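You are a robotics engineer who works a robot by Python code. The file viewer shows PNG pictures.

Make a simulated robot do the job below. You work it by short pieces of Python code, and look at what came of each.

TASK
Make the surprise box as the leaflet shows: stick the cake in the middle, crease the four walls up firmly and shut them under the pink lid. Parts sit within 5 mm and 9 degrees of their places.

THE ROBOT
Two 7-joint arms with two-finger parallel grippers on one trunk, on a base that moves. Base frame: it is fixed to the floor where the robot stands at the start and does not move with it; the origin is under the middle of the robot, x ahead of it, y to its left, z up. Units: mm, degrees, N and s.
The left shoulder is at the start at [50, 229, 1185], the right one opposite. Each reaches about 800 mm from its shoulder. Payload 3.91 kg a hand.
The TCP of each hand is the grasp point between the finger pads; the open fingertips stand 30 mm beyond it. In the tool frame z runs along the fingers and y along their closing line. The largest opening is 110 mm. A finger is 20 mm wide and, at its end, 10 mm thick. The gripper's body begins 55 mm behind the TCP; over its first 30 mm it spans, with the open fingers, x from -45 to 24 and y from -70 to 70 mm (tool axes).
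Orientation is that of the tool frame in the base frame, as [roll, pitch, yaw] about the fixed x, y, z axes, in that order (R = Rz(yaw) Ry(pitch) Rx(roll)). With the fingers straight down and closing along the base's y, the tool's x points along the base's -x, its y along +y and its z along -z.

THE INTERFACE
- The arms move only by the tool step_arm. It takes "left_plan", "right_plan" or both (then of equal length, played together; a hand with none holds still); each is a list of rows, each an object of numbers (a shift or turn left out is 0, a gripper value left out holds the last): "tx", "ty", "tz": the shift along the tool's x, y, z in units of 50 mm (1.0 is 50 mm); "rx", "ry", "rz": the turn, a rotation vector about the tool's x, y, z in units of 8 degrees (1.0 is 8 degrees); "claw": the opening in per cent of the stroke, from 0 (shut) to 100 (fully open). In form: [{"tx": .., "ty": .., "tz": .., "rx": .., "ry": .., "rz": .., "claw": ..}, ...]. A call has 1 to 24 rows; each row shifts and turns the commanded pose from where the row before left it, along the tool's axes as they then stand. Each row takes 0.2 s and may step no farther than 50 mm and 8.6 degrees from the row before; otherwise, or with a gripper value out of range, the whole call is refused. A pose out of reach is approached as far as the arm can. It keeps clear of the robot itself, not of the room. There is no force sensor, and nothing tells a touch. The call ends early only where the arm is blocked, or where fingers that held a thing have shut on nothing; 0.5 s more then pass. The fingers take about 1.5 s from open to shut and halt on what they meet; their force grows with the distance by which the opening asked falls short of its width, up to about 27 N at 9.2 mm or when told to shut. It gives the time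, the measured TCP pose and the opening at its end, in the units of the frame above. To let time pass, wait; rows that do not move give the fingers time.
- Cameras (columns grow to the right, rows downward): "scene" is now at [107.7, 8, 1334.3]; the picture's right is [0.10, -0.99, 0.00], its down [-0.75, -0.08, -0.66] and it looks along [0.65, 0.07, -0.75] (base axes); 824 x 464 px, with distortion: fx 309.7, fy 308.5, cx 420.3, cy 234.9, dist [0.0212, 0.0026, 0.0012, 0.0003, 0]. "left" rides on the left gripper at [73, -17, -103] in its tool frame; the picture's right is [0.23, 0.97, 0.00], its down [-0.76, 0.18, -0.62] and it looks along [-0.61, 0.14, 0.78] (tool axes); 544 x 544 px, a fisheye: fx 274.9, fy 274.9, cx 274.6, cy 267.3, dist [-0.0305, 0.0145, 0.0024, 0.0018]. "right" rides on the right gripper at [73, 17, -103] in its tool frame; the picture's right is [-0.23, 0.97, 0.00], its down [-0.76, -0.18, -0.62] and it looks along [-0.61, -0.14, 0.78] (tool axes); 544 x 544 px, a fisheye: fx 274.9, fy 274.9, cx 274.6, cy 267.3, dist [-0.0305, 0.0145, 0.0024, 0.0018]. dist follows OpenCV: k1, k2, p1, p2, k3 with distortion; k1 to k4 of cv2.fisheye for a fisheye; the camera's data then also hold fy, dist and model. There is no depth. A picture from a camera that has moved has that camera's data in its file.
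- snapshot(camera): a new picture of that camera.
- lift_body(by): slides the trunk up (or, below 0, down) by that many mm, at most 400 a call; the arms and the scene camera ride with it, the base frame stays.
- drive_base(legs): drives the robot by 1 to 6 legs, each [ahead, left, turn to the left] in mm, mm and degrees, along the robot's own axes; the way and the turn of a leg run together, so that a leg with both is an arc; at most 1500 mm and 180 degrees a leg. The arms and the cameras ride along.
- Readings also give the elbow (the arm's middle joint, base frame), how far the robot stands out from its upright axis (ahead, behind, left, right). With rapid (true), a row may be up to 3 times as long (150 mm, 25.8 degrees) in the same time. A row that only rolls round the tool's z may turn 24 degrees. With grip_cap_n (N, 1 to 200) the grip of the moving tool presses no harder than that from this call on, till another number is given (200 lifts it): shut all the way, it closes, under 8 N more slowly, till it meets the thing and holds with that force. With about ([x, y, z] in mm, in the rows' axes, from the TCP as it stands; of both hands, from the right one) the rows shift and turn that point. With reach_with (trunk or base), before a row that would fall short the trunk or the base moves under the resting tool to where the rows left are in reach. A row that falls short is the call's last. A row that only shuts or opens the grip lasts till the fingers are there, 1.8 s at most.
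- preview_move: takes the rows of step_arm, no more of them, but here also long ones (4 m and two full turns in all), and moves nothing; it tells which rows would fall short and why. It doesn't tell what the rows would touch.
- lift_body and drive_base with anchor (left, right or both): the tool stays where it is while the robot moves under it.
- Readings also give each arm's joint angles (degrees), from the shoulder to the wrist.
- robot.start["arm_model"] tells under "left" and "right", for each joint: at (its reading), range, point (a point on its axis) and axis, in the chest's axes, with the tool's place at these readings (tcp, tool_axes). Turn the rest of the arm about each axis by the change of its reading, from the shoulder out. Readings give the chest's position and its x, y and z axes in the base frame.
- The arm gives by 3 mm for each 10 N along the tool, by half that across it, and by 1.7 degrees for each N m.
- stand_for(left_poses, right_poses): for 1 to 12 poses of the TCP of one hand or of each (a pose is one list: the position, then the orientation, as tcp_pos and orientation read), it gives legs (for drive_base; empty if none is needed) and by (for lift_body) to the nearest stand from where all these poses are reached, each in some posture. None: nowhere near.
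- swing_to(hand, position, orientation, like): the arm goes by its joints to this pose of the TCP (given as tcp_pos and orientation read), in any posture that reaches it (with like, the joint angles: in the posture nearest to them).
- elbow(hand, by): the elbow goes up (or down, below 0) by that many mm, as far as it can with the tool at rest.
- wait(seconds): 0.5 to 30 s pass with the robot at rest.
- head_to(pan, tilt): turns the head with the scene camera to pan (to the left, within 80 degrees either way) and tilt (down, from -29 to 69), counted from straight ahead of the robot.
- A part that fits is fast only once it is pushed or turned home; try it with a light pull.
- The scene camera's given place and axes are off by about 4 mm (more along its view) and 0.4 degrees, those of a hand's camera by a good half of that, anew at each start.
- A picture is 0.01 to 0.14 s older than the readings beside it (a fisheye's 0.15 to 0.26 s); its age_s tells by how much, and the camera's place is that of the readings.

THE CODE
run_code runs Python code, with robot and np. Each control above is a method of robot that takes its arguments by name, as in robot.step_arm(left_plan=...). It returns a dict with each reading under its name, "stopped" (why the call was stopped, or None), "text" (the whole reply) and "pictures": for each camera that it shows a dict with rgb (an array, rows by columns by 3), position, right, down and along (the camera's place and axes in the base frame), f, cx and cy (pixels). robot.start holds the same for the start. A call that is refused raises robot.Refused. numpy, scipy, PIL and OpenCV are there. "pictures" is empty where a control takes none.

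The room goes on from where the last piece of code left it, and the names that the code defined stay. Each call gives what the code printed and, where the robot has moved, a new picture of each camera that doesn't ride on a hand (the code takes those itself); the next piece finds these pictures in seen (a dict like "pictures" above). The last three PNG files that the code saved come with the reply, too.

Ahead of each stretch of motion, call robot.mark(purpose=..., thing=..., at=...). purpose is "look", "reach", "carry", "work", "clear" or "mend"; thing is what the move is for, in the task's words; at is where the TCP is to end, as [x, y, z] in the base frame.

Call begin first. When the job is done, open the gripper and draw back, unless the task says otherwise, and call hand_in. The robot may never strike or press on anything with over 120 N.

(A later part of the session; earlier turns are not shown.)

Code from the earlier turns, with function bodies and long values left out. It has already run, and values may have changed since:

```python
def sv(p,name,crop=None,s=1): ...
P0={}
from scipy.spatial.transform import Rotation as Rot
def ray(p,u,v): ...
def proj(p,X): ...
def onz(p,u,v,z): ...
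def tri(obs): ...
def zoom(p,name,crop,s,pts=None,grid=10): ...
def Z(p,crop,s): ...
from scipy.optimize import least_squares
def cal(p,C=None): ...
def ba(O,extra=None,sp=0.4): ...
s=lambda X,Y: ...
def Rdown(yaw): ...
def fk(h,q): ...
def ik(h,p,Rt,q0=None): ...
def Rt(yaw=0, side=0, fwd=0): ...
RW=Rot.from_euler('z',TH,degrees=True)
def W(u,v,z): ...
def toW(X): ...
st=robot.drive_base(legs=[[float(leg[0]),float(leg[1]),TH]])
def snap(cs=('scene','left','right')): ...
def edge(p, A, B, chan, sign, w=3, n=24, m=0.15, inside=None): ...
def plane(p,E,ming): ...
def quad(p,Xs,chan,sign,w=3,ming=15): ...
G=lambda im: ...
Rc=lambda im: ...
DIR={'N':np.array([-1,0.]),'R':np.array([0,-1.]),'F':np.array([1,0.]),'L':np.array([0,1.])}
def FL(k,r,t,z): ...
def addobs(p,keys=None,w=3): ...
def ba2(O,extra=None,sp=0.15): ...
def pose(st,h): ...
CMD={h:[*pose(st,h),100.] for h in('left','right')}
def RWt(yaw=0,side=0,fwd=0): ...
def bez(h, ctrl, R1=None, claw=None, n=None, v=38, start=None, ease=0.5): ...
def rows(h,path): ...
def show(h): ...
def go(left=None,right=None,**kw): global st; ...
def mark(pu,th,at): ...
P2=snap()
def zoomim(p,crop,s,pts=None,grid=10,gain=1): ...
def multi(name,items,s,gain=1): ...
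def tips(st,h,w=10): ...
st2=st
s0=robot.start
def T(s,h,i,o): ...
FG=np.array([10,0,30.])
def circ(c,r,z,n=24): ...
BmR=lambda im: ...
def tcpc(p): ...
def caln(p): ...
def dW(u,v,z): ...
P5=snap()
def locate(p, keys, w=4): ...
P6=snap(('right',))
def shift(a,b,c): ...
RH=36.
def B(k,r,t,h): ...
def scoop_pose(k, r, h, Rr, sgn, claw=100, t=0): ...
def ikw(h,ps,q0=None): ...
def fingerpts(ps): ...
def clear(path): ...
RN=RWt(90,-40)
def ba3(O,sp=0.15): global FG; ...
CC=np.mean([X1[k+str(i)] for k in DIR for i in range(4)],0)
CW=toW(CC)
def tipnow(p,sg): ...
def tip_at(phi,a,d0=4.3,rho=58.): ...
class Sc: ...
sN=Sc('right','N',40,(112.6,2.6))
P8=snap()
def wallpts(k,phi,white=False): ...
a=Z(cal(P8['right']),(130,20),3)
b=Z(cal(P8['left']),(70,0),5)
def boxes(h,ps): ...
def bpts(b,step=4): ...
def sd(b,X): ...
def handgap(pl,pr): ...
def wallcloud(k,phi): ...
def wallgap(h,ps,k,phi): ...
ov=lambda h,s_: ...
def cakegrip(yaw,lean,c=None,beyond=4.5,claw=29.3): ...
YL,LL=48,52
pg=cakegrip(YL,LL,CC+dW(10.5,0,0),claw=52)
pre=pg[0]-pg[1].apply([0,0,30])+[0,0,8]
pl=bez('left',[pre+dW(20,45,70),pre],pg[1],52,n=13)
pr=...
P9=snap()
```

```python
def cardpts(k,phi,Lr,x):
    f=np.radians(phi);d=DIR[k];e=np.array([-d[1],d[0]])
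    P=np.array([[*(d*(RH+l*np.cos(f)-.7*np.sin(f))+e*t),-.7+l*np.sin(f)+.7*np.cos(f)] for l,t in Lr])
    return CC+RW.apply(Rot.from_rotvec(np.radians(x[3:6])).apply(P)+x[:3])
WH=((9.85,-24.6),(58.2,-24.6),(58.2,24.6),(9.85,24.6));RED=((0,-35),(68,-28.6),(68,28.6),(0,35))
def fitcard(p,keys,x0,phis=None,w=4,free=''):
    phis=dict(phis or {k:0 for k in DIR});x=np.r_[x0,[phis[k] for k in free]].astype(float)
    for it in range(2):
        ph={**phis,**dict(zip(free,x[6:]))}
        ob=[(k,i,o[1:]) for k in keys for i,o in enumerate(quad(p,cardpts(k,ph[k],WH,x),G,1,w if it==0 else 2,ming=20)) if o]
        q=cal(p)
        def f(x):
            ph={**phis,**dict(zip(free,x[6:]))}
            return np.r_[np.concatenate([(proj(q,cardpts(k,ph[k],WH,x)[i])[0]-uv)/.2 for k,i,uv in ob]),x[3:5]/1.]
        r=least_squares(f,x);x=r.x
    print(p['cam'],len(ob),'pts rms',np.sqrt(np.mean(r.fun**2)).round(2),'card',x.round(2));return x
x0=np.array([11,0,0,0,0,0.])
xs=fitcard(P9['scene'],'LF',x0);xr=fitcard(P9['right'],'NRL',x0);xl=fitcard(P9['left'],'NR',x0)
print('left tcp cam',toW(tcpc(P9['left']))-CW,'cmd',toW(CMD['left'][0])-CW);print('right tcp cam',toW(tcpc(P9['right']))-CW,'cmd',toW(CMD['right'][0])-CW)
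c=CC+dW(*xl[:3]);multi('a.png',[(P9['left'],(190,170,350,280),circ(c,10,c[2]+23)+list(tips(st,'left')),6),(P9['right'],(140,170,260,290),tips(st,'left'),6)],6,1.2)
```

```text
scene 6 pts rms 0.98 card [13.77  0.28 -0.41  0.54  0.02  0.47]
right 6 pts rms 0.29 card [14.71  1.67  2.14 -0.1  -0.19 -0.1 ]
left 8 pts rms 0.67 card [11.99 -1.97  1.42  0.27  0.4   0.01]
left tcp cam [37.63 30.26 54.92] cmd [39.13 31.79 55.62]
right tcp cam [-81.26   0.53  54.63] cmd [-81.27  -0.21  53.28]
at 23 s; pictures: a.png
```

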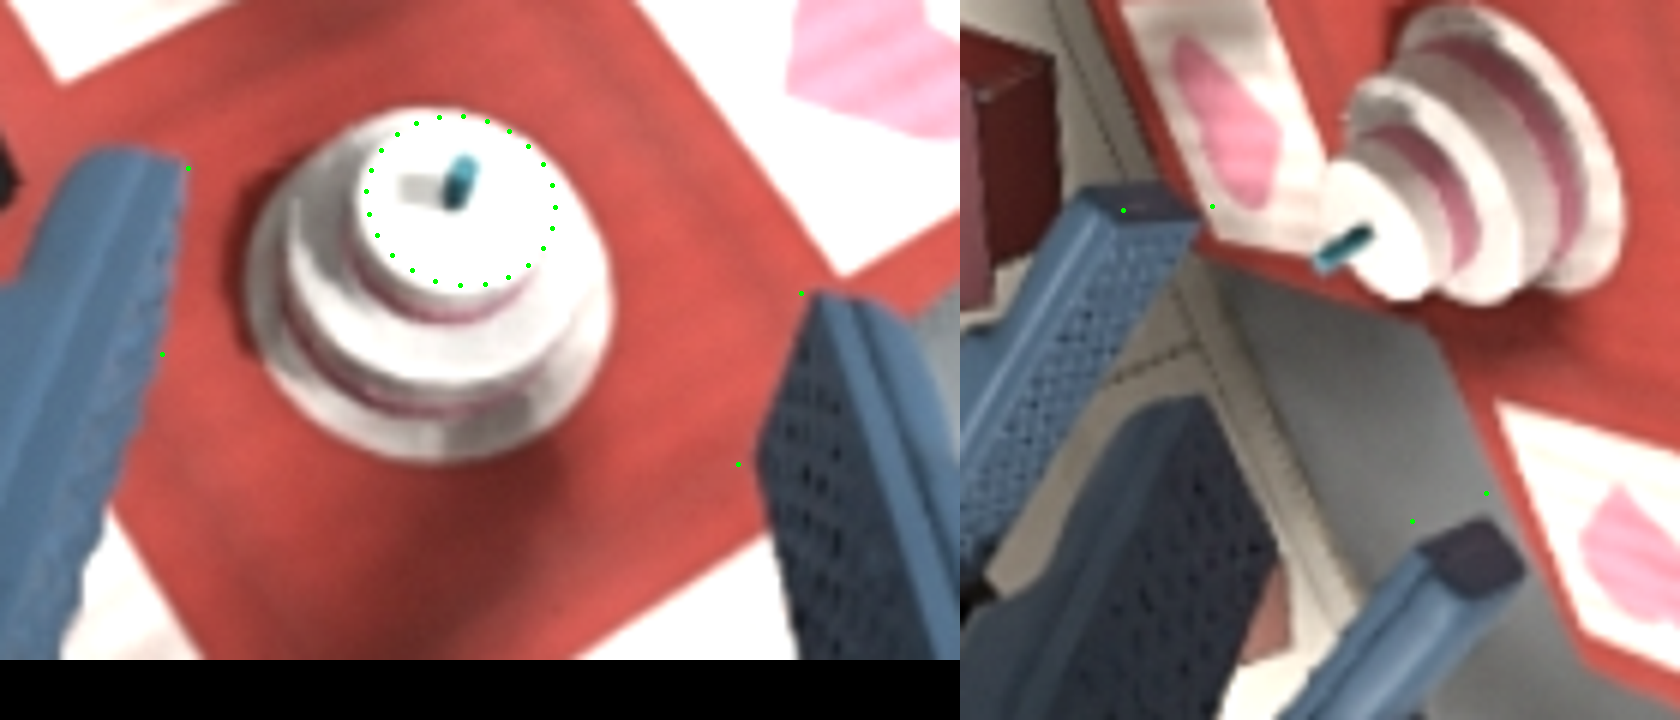

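```python
g=cakegrip(YL,LL,CC+dW(13.7,0,1.2),claw=52)
mark('mend','surprise box card',g[0]+dW(-13.8,0,0))
path=bez('left',[g[0]],n=4);path+=[[g[0],g[1],0]]
path+=[[g[0]+dW(*d),g[1],0] for d in((-.5,0,2.5),(-7,0,3.5),(-13.8,0,2.5))]
go(left=path,grip_cap_n=20)
P10=snap();x0=np.array([0,0,2.,0,0,0])
xr=fitcard(P10['right'],'NRL',x0);xl=fitcard(P10['left'],'NR',x0)
print('left tcp cam',toW(tcpc(P10['left']))-CW,'cmd',toW(CMD['left'][0])-CW)
multi('a.png',[(P10['left'],(130,70,430,320),None,3),(P10['right'],(140,40,420,310),None,3)],6,1.2)
```

```text
left W [ 14.6  15.7 875.9] err [-0.9  1.5 -0.8] rot err [0.1 0.1 0.2] gap 32.0 q [69.6, 18.1, -91.0, 58.6, -50.0, 79.7, -102.4] t 25.9 stop None
right 12 pts rms 0.96 card [-0.45  2.95  4.26 -0.11  0.23  0.02]
left 6 pts rms 0.8 card [-1.43 -1.18  4.44  0.39  0.4   0.22]
left tcp cam [12.19 12.5  32.58] cmd [12.71 14.22 32.85]
at 26 s; pictures: scene, a.png
```

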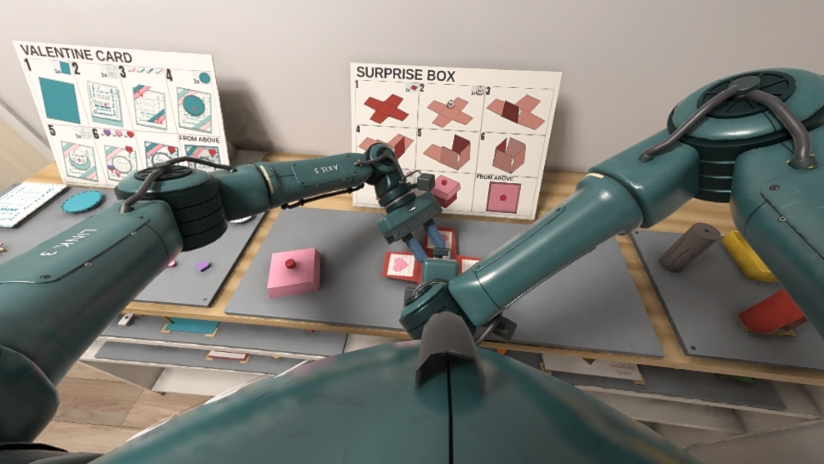

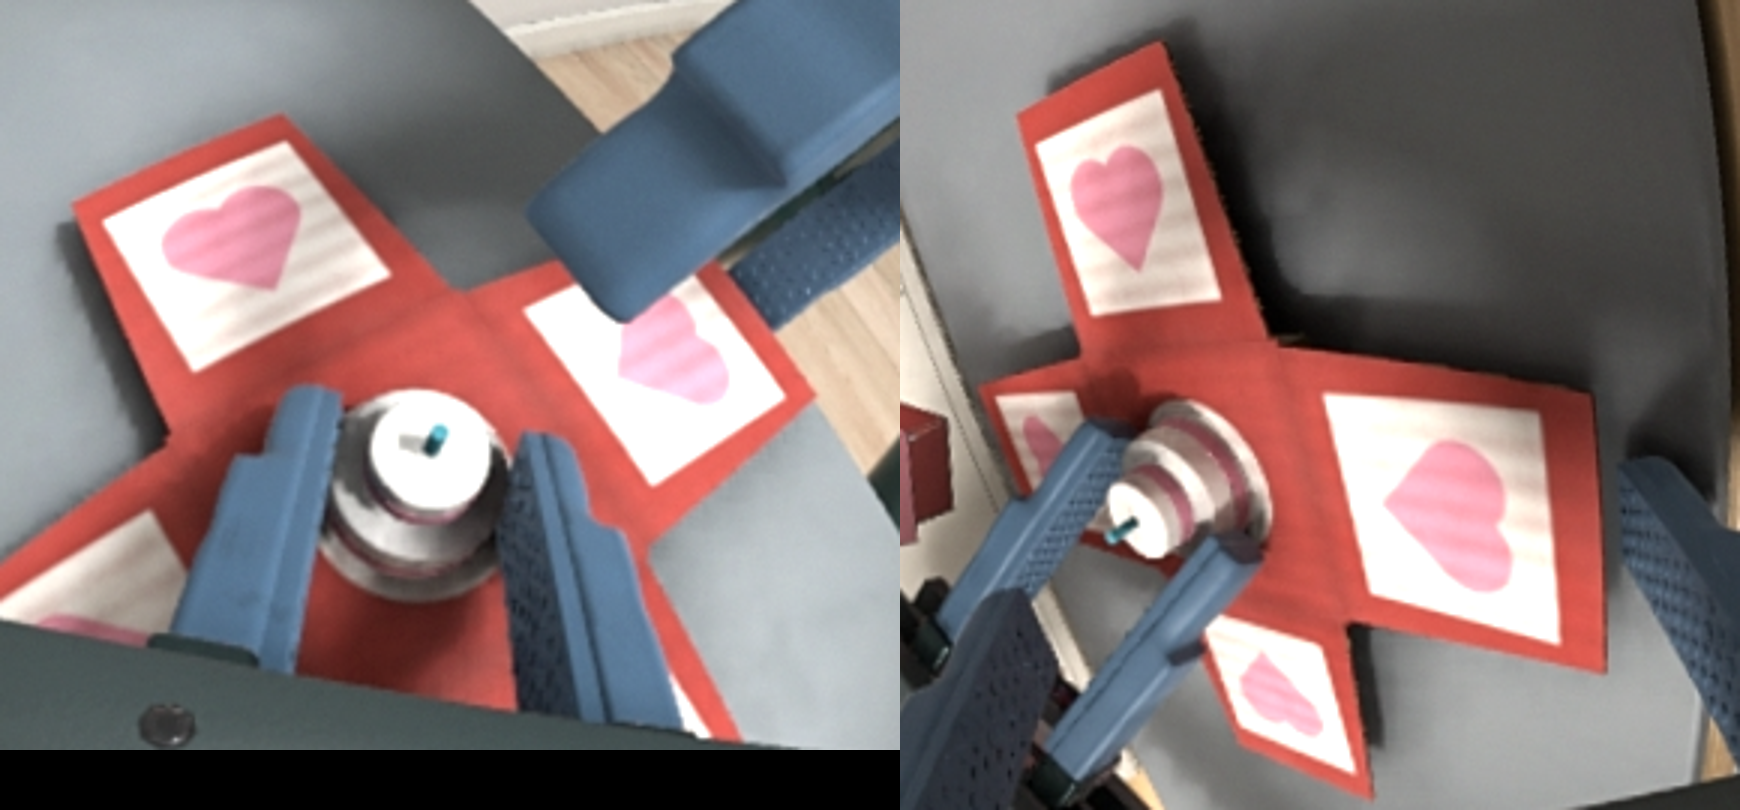

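```python
a=CMD['left'][0]+dW(1.3,-1.3,-1);zt=CMD['left'][1].apply([0,0,1]);hz=zt*[1,1,0]/np.linalg.norm(zt[:2])
b=a+[0,0,-1.3];c=b+hz*.8+[0,0,-3.2];LREST=b.copy()
mark('mend','surprise box card',c)
go(left=[[x,CMD['left'][1],0] for x in(a,b,(b+c)/2,c)])
P11=snap();x0=np.array([1,1,2.,0,0,0])
xr=fitcard(P11['right'],'NRL',x0);xl=fitcard(P11['left'],'NR',np.array([0,-2,2.,0,0,0]));xs=fitcard(P11['scene'],'L',x0*0)
def tiprel(p,sg,x):
    h=p['cam'];_,Rr=pose(st,h);X=tcpc(p)+Rr.apply([0,sg*(st[h+'_finger_gap']/2+FG[1]),FG[2]])
    return Rot.from_rotvec(np.radians(x[3:6])).inv().apply(toW(X)-CW-x[:3])
print('right tip in card frame',tiprel(P11['right'],1,xr))
multi('a.png',[(P11['left'],(130,70,430,320),None,3),(P11['right'],(140,40,420,310),None,3)],6,1.2)
```

```text
left W [ 15.   13.3 873.4] err [-1.3  1.   2.2] rot err [ 0.1  0.1 -0.2] gap 32.0 q [69.3, 17.2, -90.9, 57.2, -50.0, 80.0, -103.0] t 26.9 stop None
right 12 pts rms 0.9 card [ 0.42  0.43  1.91 -0.19  0.26 -0.04]
left 6 pts rms 0.79 card [-2.39 -2.36  1.34  0.44  0.35  0.07]
scene 4 pts rms 0.4 card [-0.43 -0.8   0.23 -0.13 -0.07  0.56]
right tip in card frame [-105.66   -0.07   -6.04]
at 27 s; pictures: scene, a.png
```

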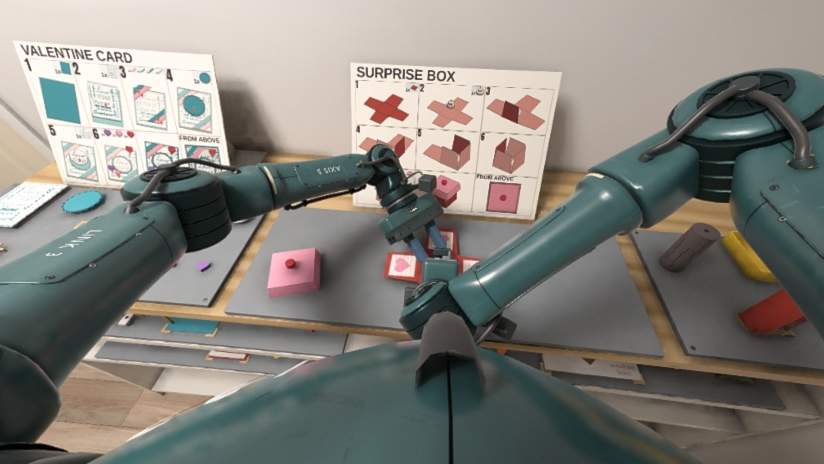

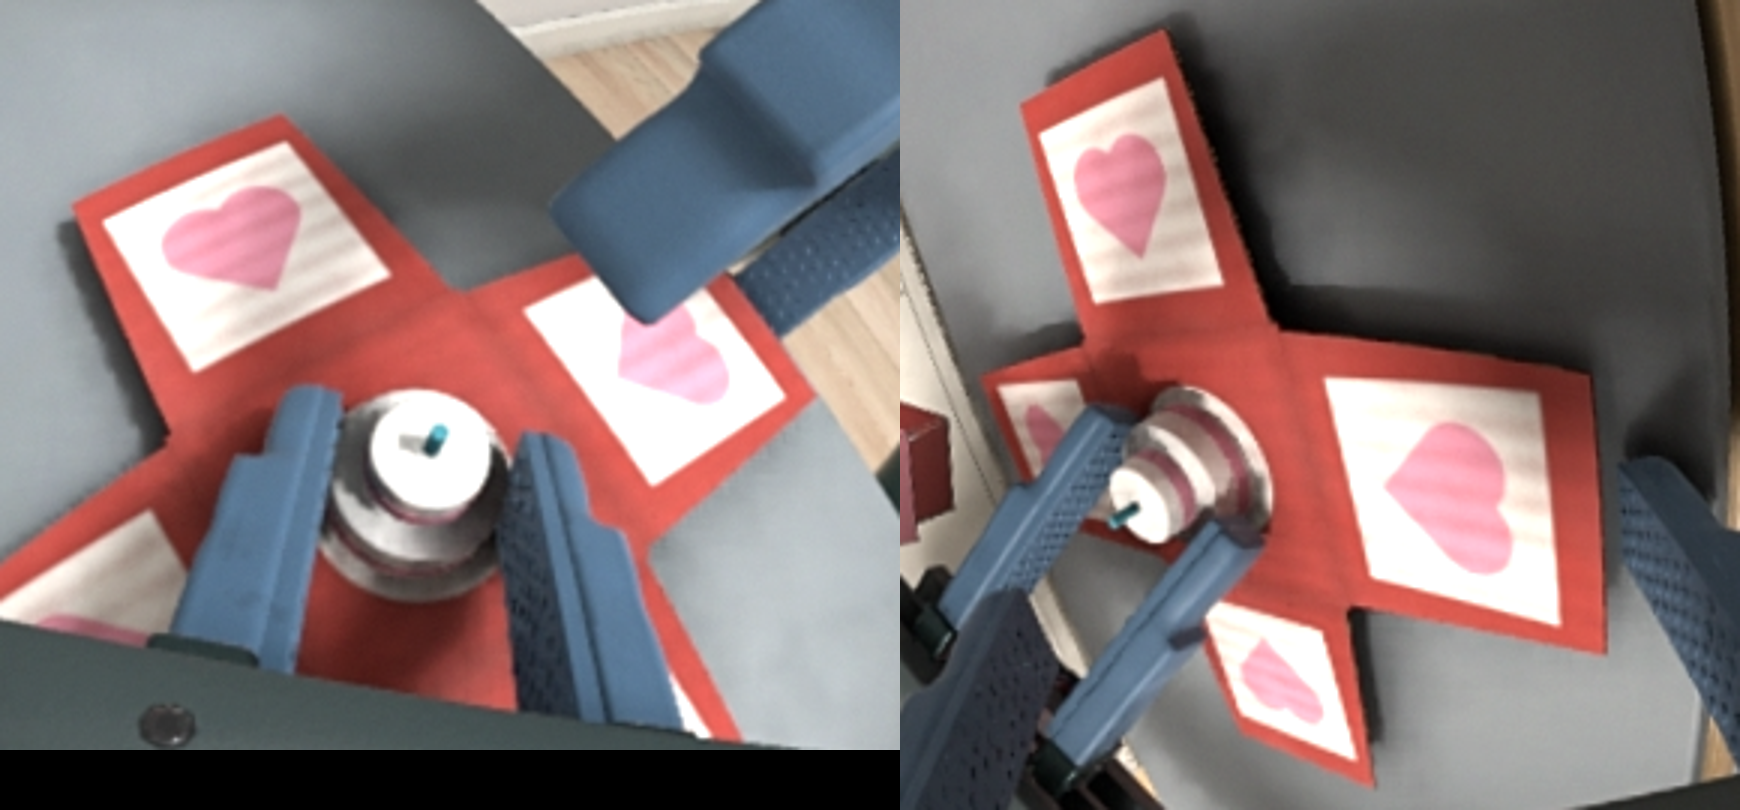

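```python
CC0=CC.copy();CC=CC0+dW(-.4,-.8,0);CW=toW(CC)
class Sc:
    def __init__(s,h,k,a,sg,rh):
        s.h,s.k,s.a,s.sg=h,k,a,sg;s.R=CMD[h][1];s.c=CMD[h][2];s.off=CMD[h][0]-B(k,rh[0],rh[2] if len(rh)>2 else 0,rh[1])
    def at(s,r,h,c=None,t=0):
        c=s.c if c is None else c
        return [B(s.k,r,t,h)+s.off+s.R.apply([0,s.sg*(s.c-c)*.55,0]),s.R,c]
    def phi(s,f,c=None,**kw): return s.at(*tip_at(f,s.a,**kw),c)
sN=Sc('right','N',40,1,(105.4,-5.7,0))
def foldrows(s,top):
    return [s.phi(f,c) for f,c in((2,100),(7,100),(15,100),(25,100),(35,90),(45,78),(55,66),(64,54),(72,42),(79,30),(85,20),(90,15))]+[s.phi(f,15) for f in np.linspace(90,top,4)[1:]]
path=[sN.at(102.8,-5.5),sN.phi(0)]+foldrows(sN,103)
print([handgap(CMD['left'],[p[0],p[1],path[max(i-2,0)][2]])[0].item() for i,p in enumerate(path)])
print([handgap(CMD['left'],p)[0].item() for p in path])
print(robot.preview_move(right_plan=rows('right',path+[sN.phi(115,15)]))['text'])
```

```text
[34.5, 33.9, 35.8, 40.2, 44.6, 44.8, 42.8, 38.1, 39.1, 43.0, 44.1, 43.7, 43.8, 40.3, 37.1, 33.6, 30.3]
[34.5, 33.9, 35.8, 40.2, 44.6, 44.8, 46.7, 47.4, 47.4, 47.5, 47.7, 45.9, 42.5, 39.6, 36.9, 33.6, 30.3]
every row is in reach
at 27 s; pictures: scene
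```

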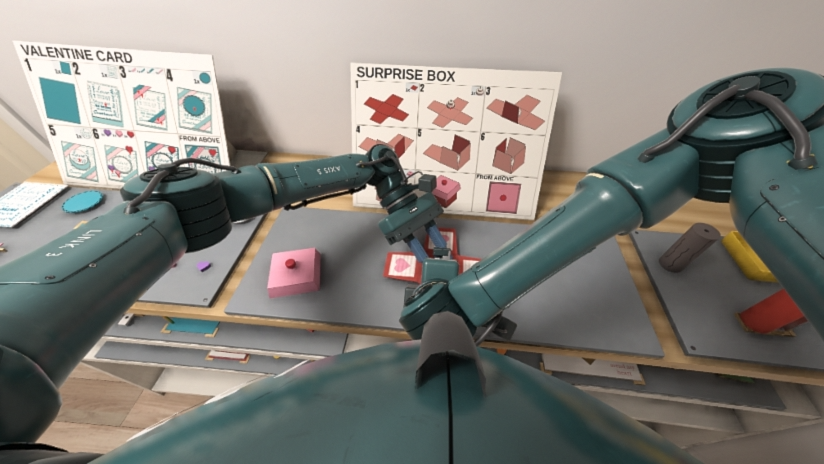

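```python
CF=22
def foldrows(s,top):
    return [s.phi(f,c) for f,c in((2,100),(7,100),(15,100),(25,100),(35,90),(45,78),(55,66),(65,54),(74,42),(83,31),(91,CF))]+[s.phi(f,CF) for f in(91+(top-91)*.5,91+(top-91)*.85,top,top)]
path=[sN.at(102.8,-5.5),sN.phi(0)]+foldrows(sN,103)
mark('work','front wall',path[-1][0]);go(right=path)
P12=snap()
go(right=[sN.at(r,58,CF) for r in(29,40,52,60)])
P13=snap()
multi('a.png',[(P12['left'],(150,70,430,320),wallpts('N',103),3),(P12['right'],(140,40,420,310),wallpts('N',103),3)],6,1.2)
multi('b.png',[(P13['left'],(150,70,430,320),wallpts('N',90),3),(P13['right'],(140,40,420,310),wallpts('N',90),3)],6,1.2)
```

```text
right W [-30.1  -0.1 930.6] err [-0.3  0.1 -0.4] rot err [-0.3  0.2  0.1] gap 46.3 q [97.5, 8.5, -118.1, 117.8, -134.0, 80.5, -148.7] t 30.8 stop None
right W [-67.7  -0.5 935.2] err [-1.7 -0.2  2. ] rot err [-0.3  0.1  0.1] gap 26.1 q [97.4, 6.4, -117.7, 123.4, -133.8, 85.6, -143.3] t 32.8 stop None
at 33 s; pictures: scene, a.png, b.png
```

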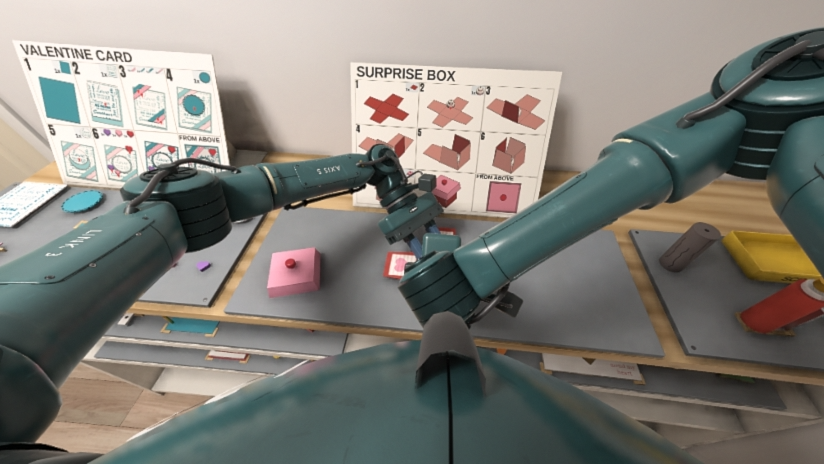

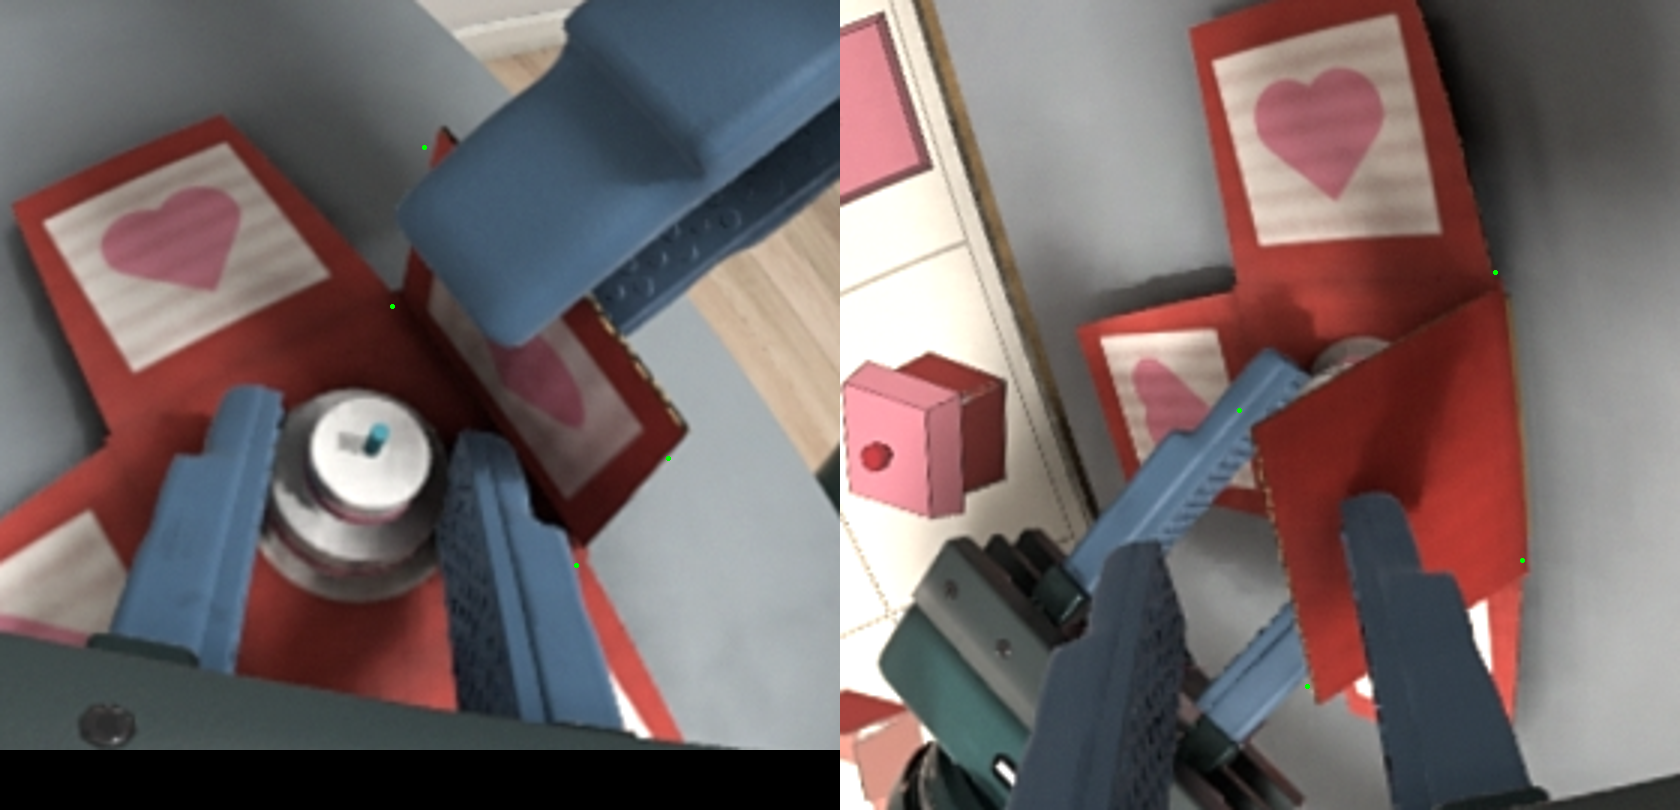

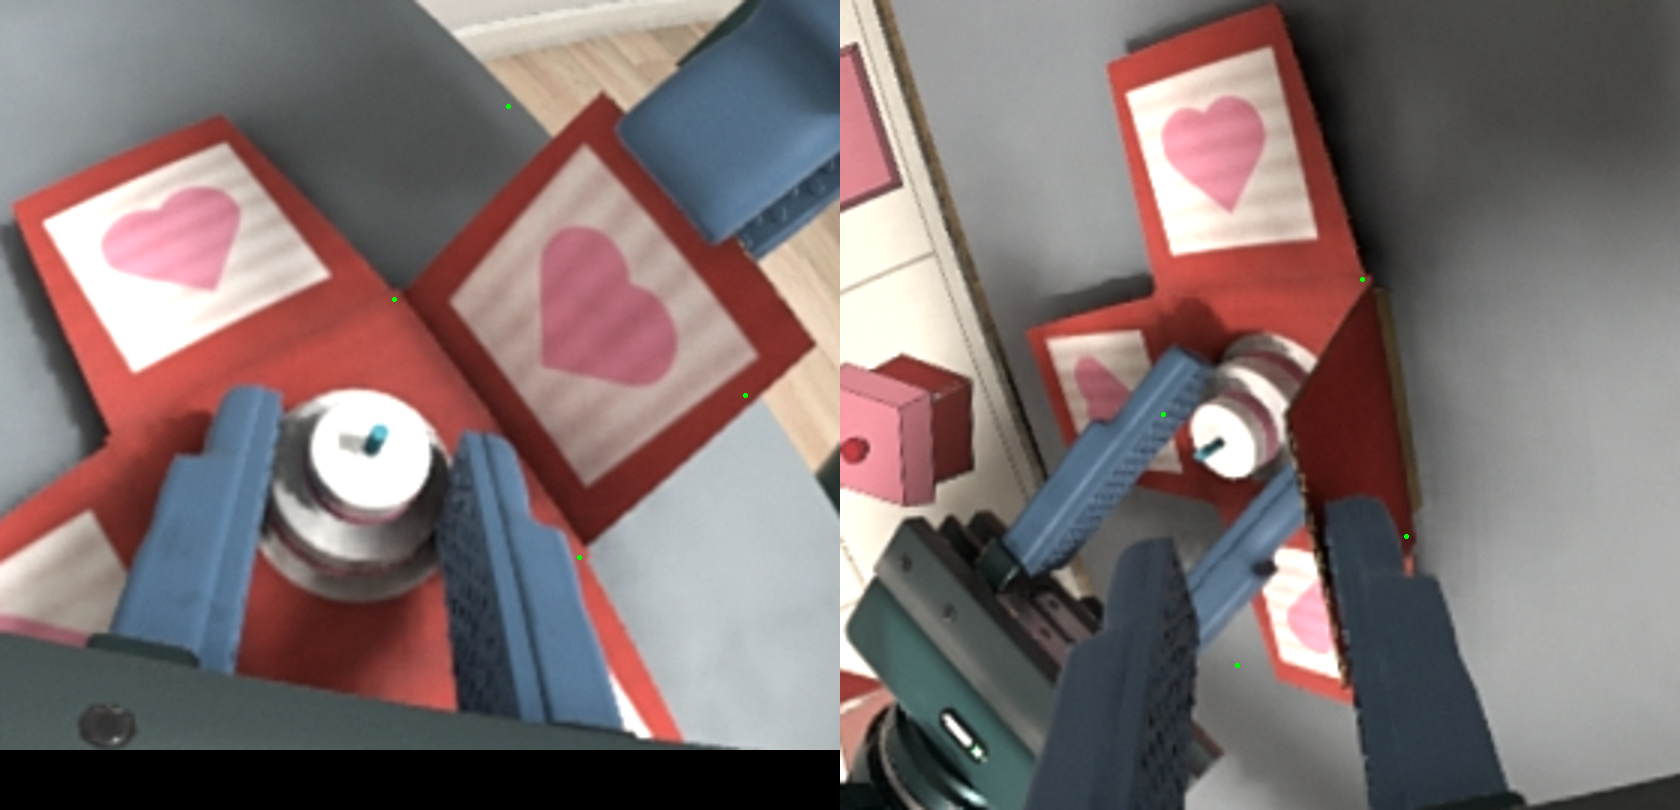

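```python
XL=xl.copy()
def wallangle(p,k,x,obs,Lr=RED,f0=90):
    q=cal(p)
    r=least_squares(lambda f:np.concatenate([proj(q,cardpts(k,f[0],Lr,x)[i])[0]-uv[1:] for i,uv in obs]),[f0]);return r.x.round(1),r.fun.round(1)
a=Z(P12['left'],(150,70),3)
print(proj(cal(P12['left']),cardpts('N',100,RED,XL)))
print('pushed',wallangle(P12['left'],'N',XL,[(2,a(441,128)),(1,a(685,432))]))
print('free',wallangle(P13['left'],'N',XL,[(2,a(604,92)),(1,a(815,344))]))
print('free white',wallangle(P13['left'],'N',XL,[(2,a(585,143)),(1,a(759,355)),(3,a(449,300)),(0,a(585,487))],WH))
x=fitcard(P13['left'],'NR',XL,{'N':72,'R':0},free='N')
xr=fitcard(P13['right'],'RF',np.zeros(6));print('tip',tiprel(P13['right'],1,xr))
print(P12['left']['age_s'],P12['right']['age_s'],robot.snapshot(camera='scene')['text'])
```

```text
[[344.01 251.74]
 [380.46 207.63]
 [298.58 108.08]
 [282.01 166.39]]
pushed (array([101.9]), array([-2. , -2.3, -1.3, -3.2]))
free (array([69.9]), array([-1.1, -5.3,  0.2, -5.8]))
free white (array([71.4]), array([-1.9, -5.2, -0.5, -4.8, -0.2, -3.7,  0.8, -3.8]))
left 8 pts rms 0.62 card [-1.21 -0.37 -0.12 -0.02 -0.35  0.4  69.78]
right 5 pts rms 0.71 card [-0.91  0.22 -0.31  0.24 -0.51  0.29]
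tip [-59.36   0.84  60.02]
0.19 0.211 taken
at 33 s; pictures: none, as the robot has not moved
```

```python
print(P11['left']['position'],P12['left']['position'],P13['left']['position'])
q=cal(P11['left']);pp=dict(P11['left']);pp['rgb']=P13['left']['rgb']
ob=[(i,o[1:]) for i,o in enumerate(quad(P13['left'],cardpts('N',x[6],WH,x),G,1,3,ming=10))]
def f(y):
    global RH
    o=[]
    def pt(phi,l,t):
        r=36+l-y[2];hh=-y[3];F=np.radians(phi)
        P=np.array([-(y[2]+r*np.cos(F)-hh*np.sin(F)),-t,y[3]+r*np.sin(F)+hh*np.cos(F)])
        return proj(q,CC0+RW.apply(Rot.from_rotvec(np.radians(XL[3:6])).apply(P)+XL[:3]))[0]
    for i,uv in ob:o.append((pt(y[0],*WH[i])-uv)/.2)
    for i,uv in[(2,a(604,92)),(1,a(815,344))]:o.append((pt(y[0],*RED[i])-uv[1:])/.6)
    for i,uv in[(2,a(441,128)),(1,a(685,432))]:o.append((pt(y[1],*RED[i])-uv[1:])/.6)
    for i,uv in[(1,a(643,429)),(0,a(569,499))]:o.append((pt(y[1],*WH[i])-uv[1:])/.5)
    return np.concatenate(o)
r=least_squares(f,[70,102,36,-.7]);print(r.x,r.fun.round(1))
multi('a.png',[(P13['right'],(275,165,335,280),None,8),(P13['left'],(340,90,430,200),None,8)],6,1.6)
```

```text
[620.4  92.5 994.2] [620.5  92.8 994.1] [621.2  94.2 993.1]
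[ 69.03 101.93  37.17  -0.87] [-0.1  0.1 -0.7 -1.9  0.2  0.1  0.2  0.5 -0.8  0.1 -0.6 -0.4 -0.5  1.  -1.  -1.1  0.6 -1.1 -0.2  0.3]
at 33 s; pictures: a.png
```

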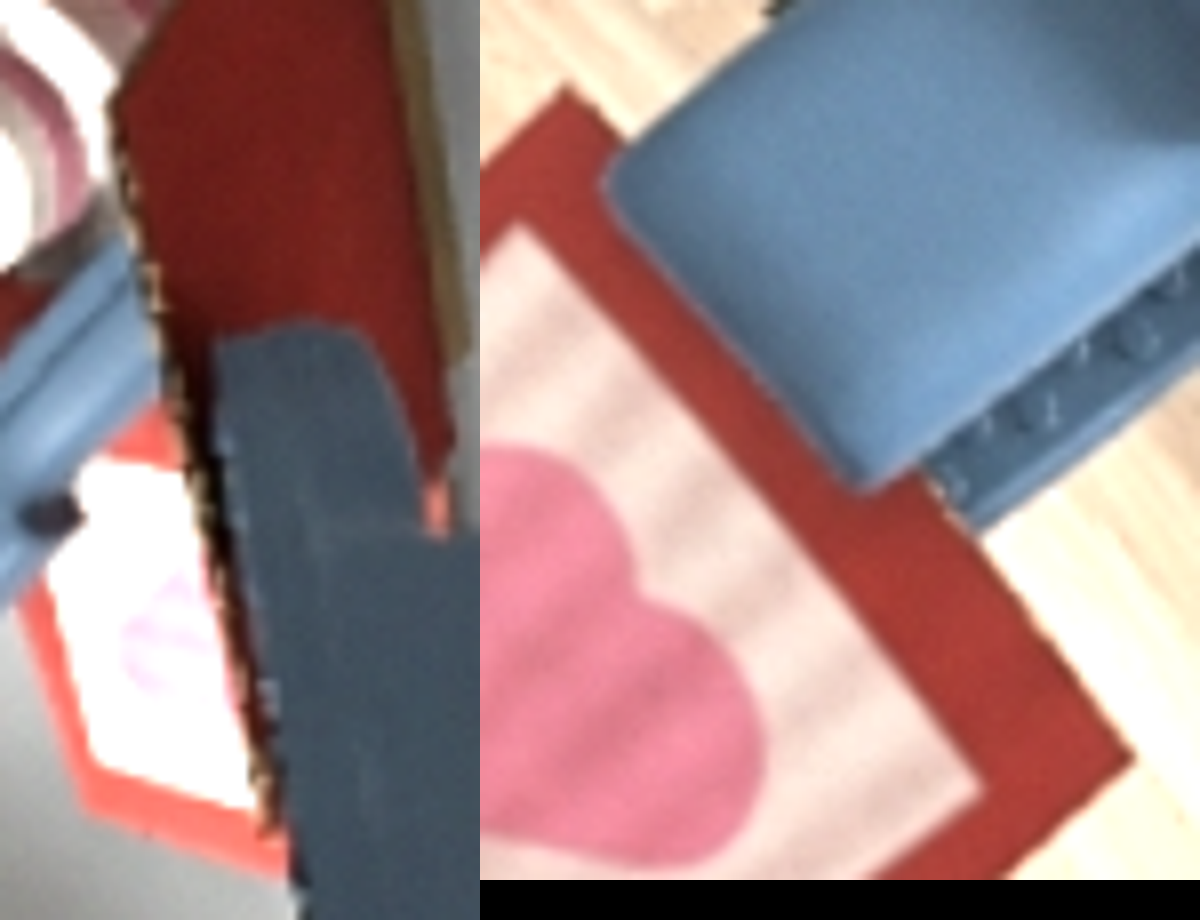

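```python
RH=37.;LF=67.
WH=((8.85,-24.6),(57.2,-24.6),(57.2,24.6),(8.85,24.6));RED=((0,-35),(67,-28.6),(67,28.6),(0,35))
def wallcloud(k,phi):
    f=np.radians(phi);return np.array([B(k,RH+l*np.cos(f)-.8*np.sin(f),t*(35-l*.095),-.8+l*np.sin(f)+.8*np.cos(f)) for l in np.linspace(0,67,45) for t in np.linspace(-1,1,45)])
x=fitcard(P13['left'],'NR',np.zeros(6),{'N':70,'R':0},free='N')
relL=toW(tcpc(P13['left']))-CW-x[:3];print('left tcp rel card',relL,'planned',toW(cakegrip(YL,LL)[0])-CW)
pl=[CC+dW(*relL),CMD['left'][1],30.]
for f in(112,115,118,121,124,127): print(f,wallgap('left',pl,'N',f),wallgap('left',pl,'R',f),handgap(pl,scoop_pose('N',*tip_at(f,40),RN,1,CF)),handgap(pl,scoop_pose('R',*tip_at(f,40),RWt(0,40),-1,CF)))
def pinch(k,phi,yaw,rho=42,t=0,claw=0):
    # fingers in the wall's plane, pointing at its hinge
    f=np.radians(phi);d=DIR[k];ax=RW.apply([-d[1],d[0],0]);Rr=Rot.from_rotvec(ax*np.radians(90-phi))*RWt(yaw)
    return [B(k,RH+(rho+30)*np.cos(f),t,-.8+(rho+30)*np.sin(f)),Rr,claw]
for h,k,yaw in(('right','N',90),('right','N',-90),('right','R',0),('left','F',90),('left','F',-90),('left','L',0)):
    for f in(65,90,120,130):
        q0=[80,20,-95,90,-95,85,-20 if yaw*(1 if h=='left' else -1)>0 else -130]
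        print(h,k,yaw,f,*ikw(h,pinch(k,f,yaw),q0))
```

```text
left 8 pts rms 0.61 card [-0.94 -0.43  0.18  0.2   0.07  0.23 69.51]
left tcp rel card [13.93 13.68 28.23] planned [12.81 14.22 29.15]
112 (np.float64(2.8), 'tip1') (np.float64(2.3), 'tip-1') (np.float64(21.4), 'tip1', 'tip1') (np.float64(22.9), 'tip-1', 'tip-1')
115 (np.float64(1.7), 'tip1') (np.float64(1.2), 'tip-1') (np.float64(19.3), 'tip1', 'tip1') (np.float64(20.7), 'tip-1', 'tip-1')
118 (np.float64(0.6), 'tip1') (np.float64(0.2), 'tip-1') (np.float64(17.1), 'tip1', 'tip1') (np.float64(18.4), 'tip-1', 'tip-1')
121 (np.float64(-0.7), 'fin1') (np.float64(-0.2), 'fin-1') (np.float64(14.9), 'fin1', 'tip1') (np.float64(16.0), 'tip-1', 'tip-1')
124 (np.float64(-1.9), 'fin1') (np.float64(-1.2), 'fin-1') (np.float64(12.6), 'fin1', 'tip1') (np.float64(13.8), 'cam', 'body')
127 (np.float64(-3.5), 'fin1') (np.float64(-2.8), 'fin-1') (np.float64(10.3), 'fin1', 'tip1') (np.float64(11.4), 'cam', 'body')
right N 90 65 [  90.   12. -111.  117. -124.   80. -158.] 0.0 [ 357. -278.   -6.]
right N 90 90 [ 103.    9. -120.  104.  -90.   61. -172.] 30.5 [ 353. -261.   61.]
right N 90 120 [  72.   12.  -83.   87.  -90.   96. -172.] 107.5 [ 344. -276.  -90.]
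right N 90 130 [  63.    9.  -68.   78.  -90.  109. -172.] 125.0 [ 329. -259. -134.]
right N -90 65 [  77.   16. -100.  117. -131.   90.   14.] 0.0 [ 346. -295.  -69.]
right N -90 90 [ 81.  16. -94.  97. -99.  84.  -7.] 0.0 [ 350. -294.  -48.]
right N -90 120 [ 76.   4. -88.  58. -78. 101. -34.] 0.0 [ 351. -232.  -76.]
right N -90 130 [ 74.  -5. -86.  37. -77. 110. -45.] 0.0 [ 345. -184.  -86.]
right R 0 65 [  72.   38.  -86.  102.  -93.   64. -120.] 0.0 [ 293. -406.  -78.]
right R 0 90 [  81.   20.  -93.   94.  -99.   84. -106.] 0.0 [ 344. -318.  -47.]
right R 0 120 [  83.   -5. -104.   70.  -99.  105. -104.] 0.0 [ 355. -183.  -40.]
right R 0 130 [  81.  -14. -108.   58. -101.  111. -107.] 0.0 [ 342. -136.  -51.]
left F 90 65 [ 78.  -7. -88.  31. -84. 102. -51.] 0.0 [349. 170. -61.]
left F 90 90 [ 82.  11. -94.  79. -97.  83. -21.] 0.0 [355. 270. -44.]
left F 90 120 [  79.   16. -100.  107. -135.   83.    7.] 0.0 [347. 296. -63.]
left F 90 130 [  76.   15. -104.  111. -149.   88.   14.] 0.0 [344. 292. -79.]
left F -90 65 [  85.   11.  -98.   83.  -90.   81. -172.] 131.8 [356. 271. -32.]
left F -90 90 [ 107.    5. -127.   96.  -90.   52. -172.] 60.6 [351. 241.  78.]
left F -90 120 [  91.   12. -113.  107. -127.   74. -164.] 0.0 [357. 278.  -2.]
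left F -90 130 [  91.    9. -119.  111. -140.   78. -152.] 0.0 [359. 262.  -3.]
left L 0 65 [  72.   38.  -86.  102.  -93.   64. -120.] 0.0 [293. 406. -78.]
left L 0 90 [  81.   20.  -93.   94.  -99.   84. -106.] 0.0 [344. 318. -47.]
left L 0 120 [  83.   -5. -104.   70.  -99.  105. -104.] 0.0 [354. 182. -40.]
left L 0 130 [  81.  -14. -108.   58. -101.  111. -107.] 0.0 [342. 136. -51.]
at 33 s; pictures: none, as the robot has not moved
```

```python
sN=Sc('right','N',40,1,(59.4,60,0))
path=[sN.phi(f,CF) for f in(80,95,108,115,118.5)];path+=[path[-1]]*3
mark('work','front wall',path[-1][0]);go(right=path)
P14=snap(('left','right'))
go(right=[sN.at(r,h,CF) for r,h in((16,55),(30,59),(45,60),(58,60))])
P15=snap()
multi('a.png',[(P14['left'],(150,70,430,320),cardpts('N',118,RED,x),3),(P14['right'],(140,40,420,310),None,3)],6,1.2)
multi('b.png',[(P15['left'],(150,70,430,320),cardpts('N',85,RED,x),3),(P15['right'],(140,40,420,310),None,3)],6,1.2)
```

```text
right W [-17.7  -0.2 924.7] err [-0.9  0.1  1. ] rot err [-0.5  0.1  0.1] gap 26.1 q [97.5, 8.4, -119.3, 115.2, -134.3, 78.1, -149.8] t 34.5 stop None
right W [-65.6   0.3 934.7] err [-1.1  0.6  1.5] rot err [-0.3  0.1  0.1] gap 26.1 q [97.4, 6.7, -117.5, 123.3, -133.7, 85.6, -143.7] t 35.7 stop None
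at 36 s; pictures: scene, a.png, b.png
```

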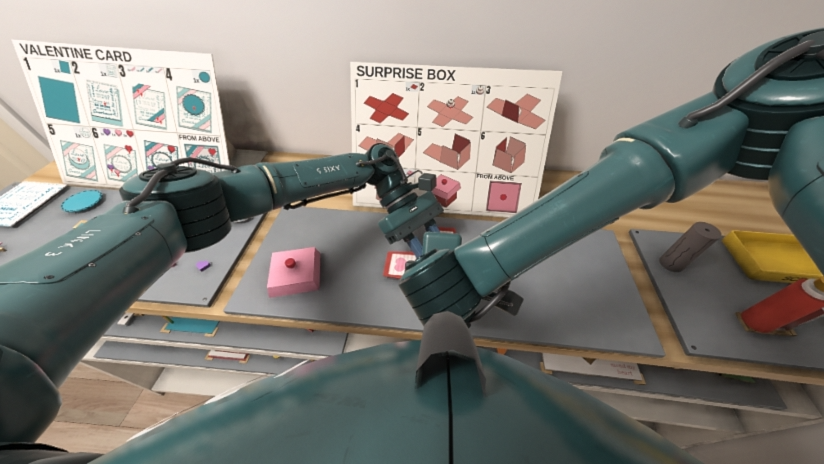

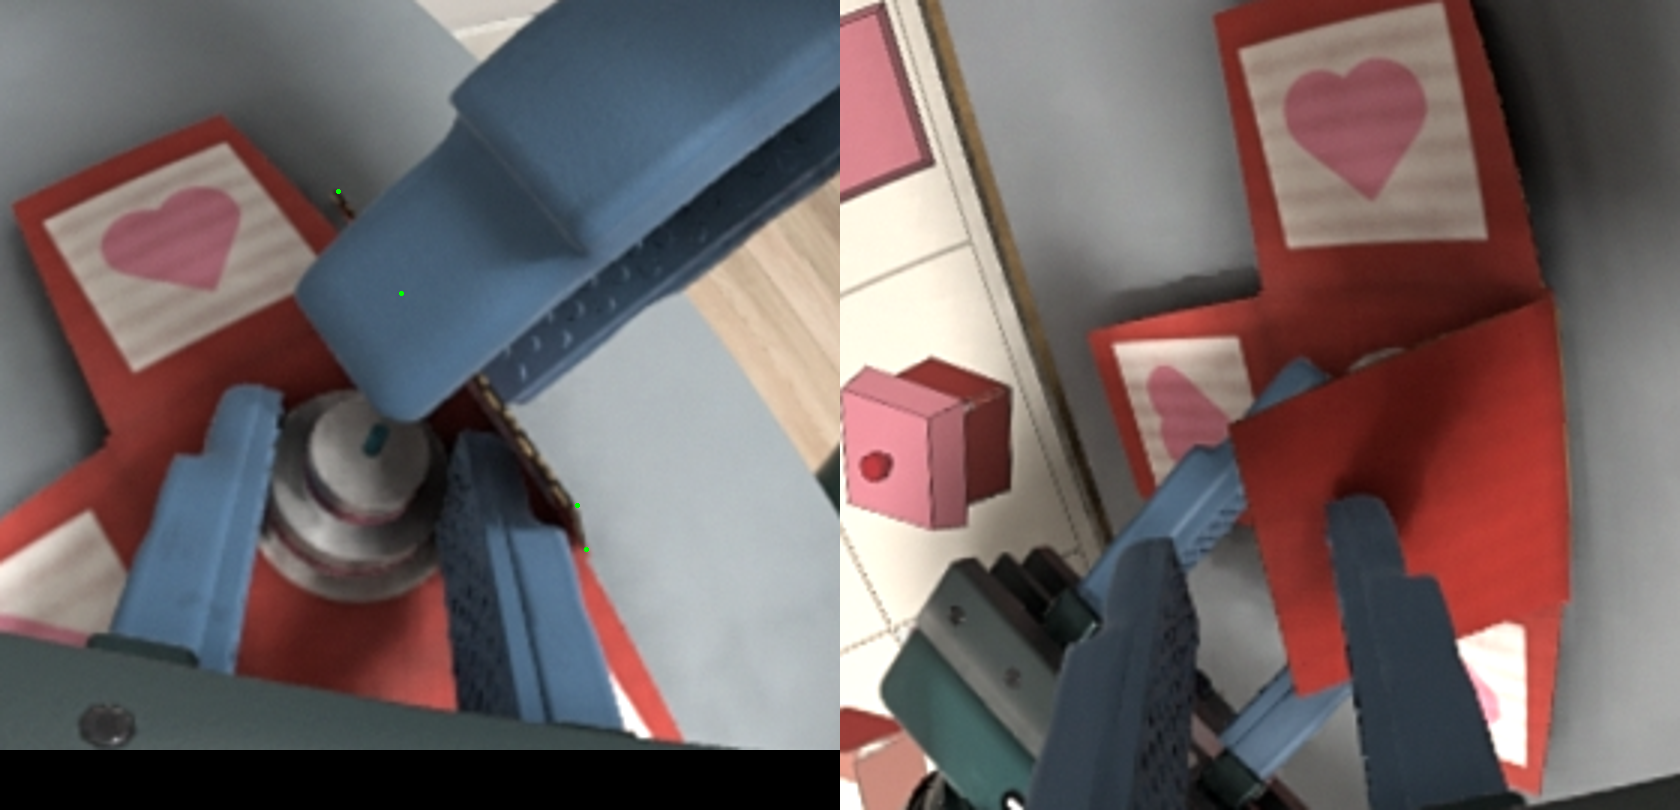

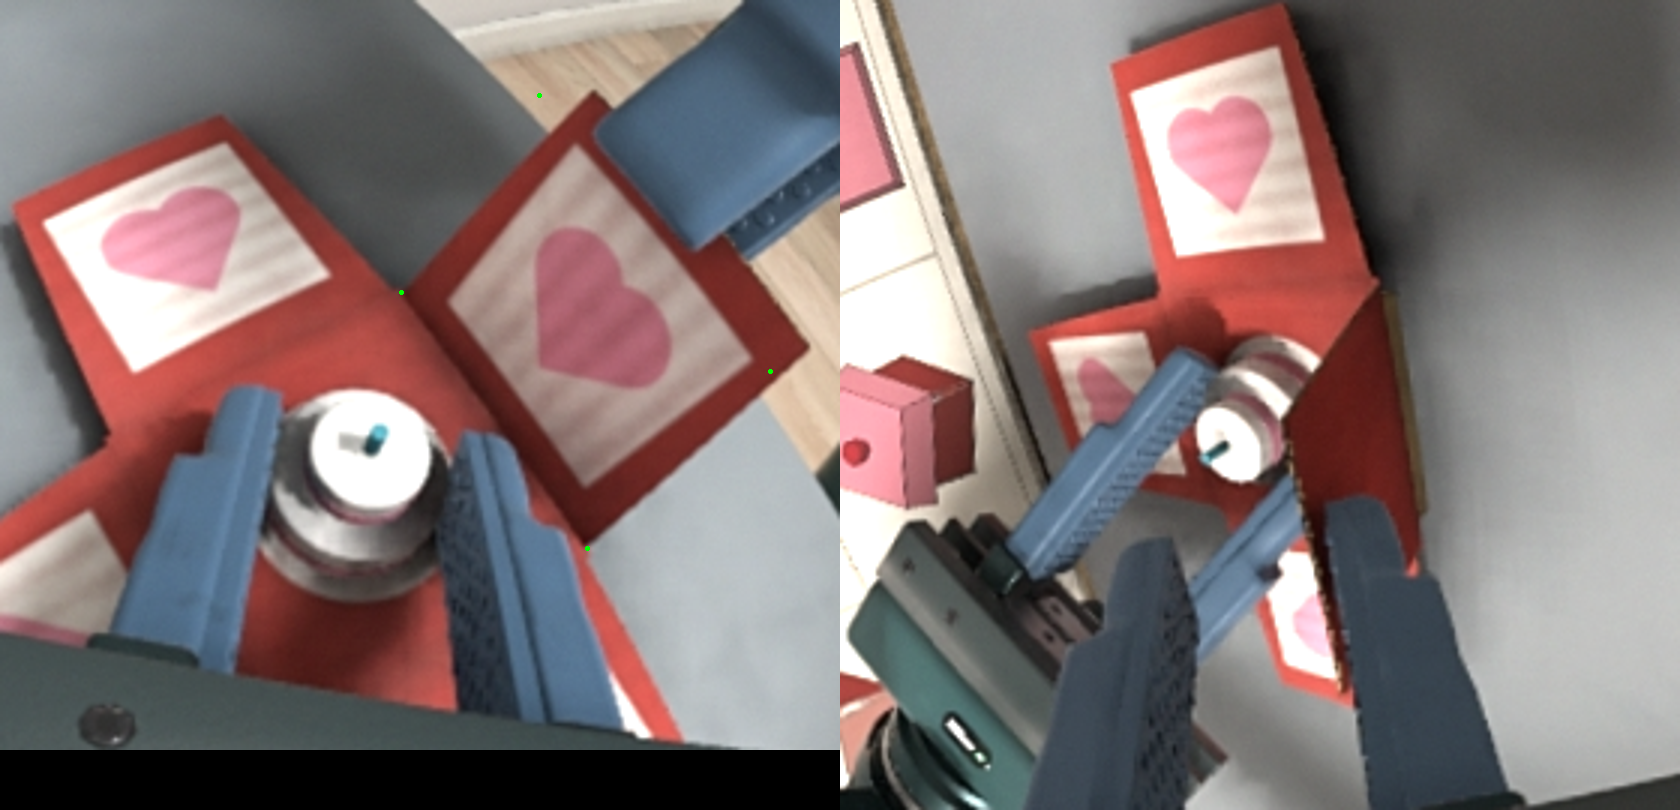

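```python
P15b=snap(('left','right'))
for P in(P13,P15,P15b):
    x=fitcard(P['left'],'NR',np.zeros(6),{'N':71,'R':0},free='N')
xr=fitcard(P15b['right'],'RF',np.zeros(6));t=tiprel(P15b['right'],1,xr);print('tip',t,np.degrees(np.arctan2(t[2]+.8,-t[0]-37)))
multi('a.png',[(P['right'],(275,165,335,280),None,8) for P in(P13,P15,P15b)],6,1.8)
```

```text
left 8 pts rms 0.61 card [-0.94 -0.43  0.18  0.2   0.07  0.23 69.51]
left 8 pts rms 0.62 card [-0.95 -0.47  0.09  0.21  0.01  0.23 72.52]
left 8 pts rms 0.61 card [-0.95 -0.47  0.08  0.21  0.02  0.23 72.51]
right 5 pts rms 0.7 card [-2.18  1.32  1.22  0.33 -0.46  0.29]
tip [-56.95  -0.07  59.41] 71.66857329091907
at 36 s; pictures: a.png
```

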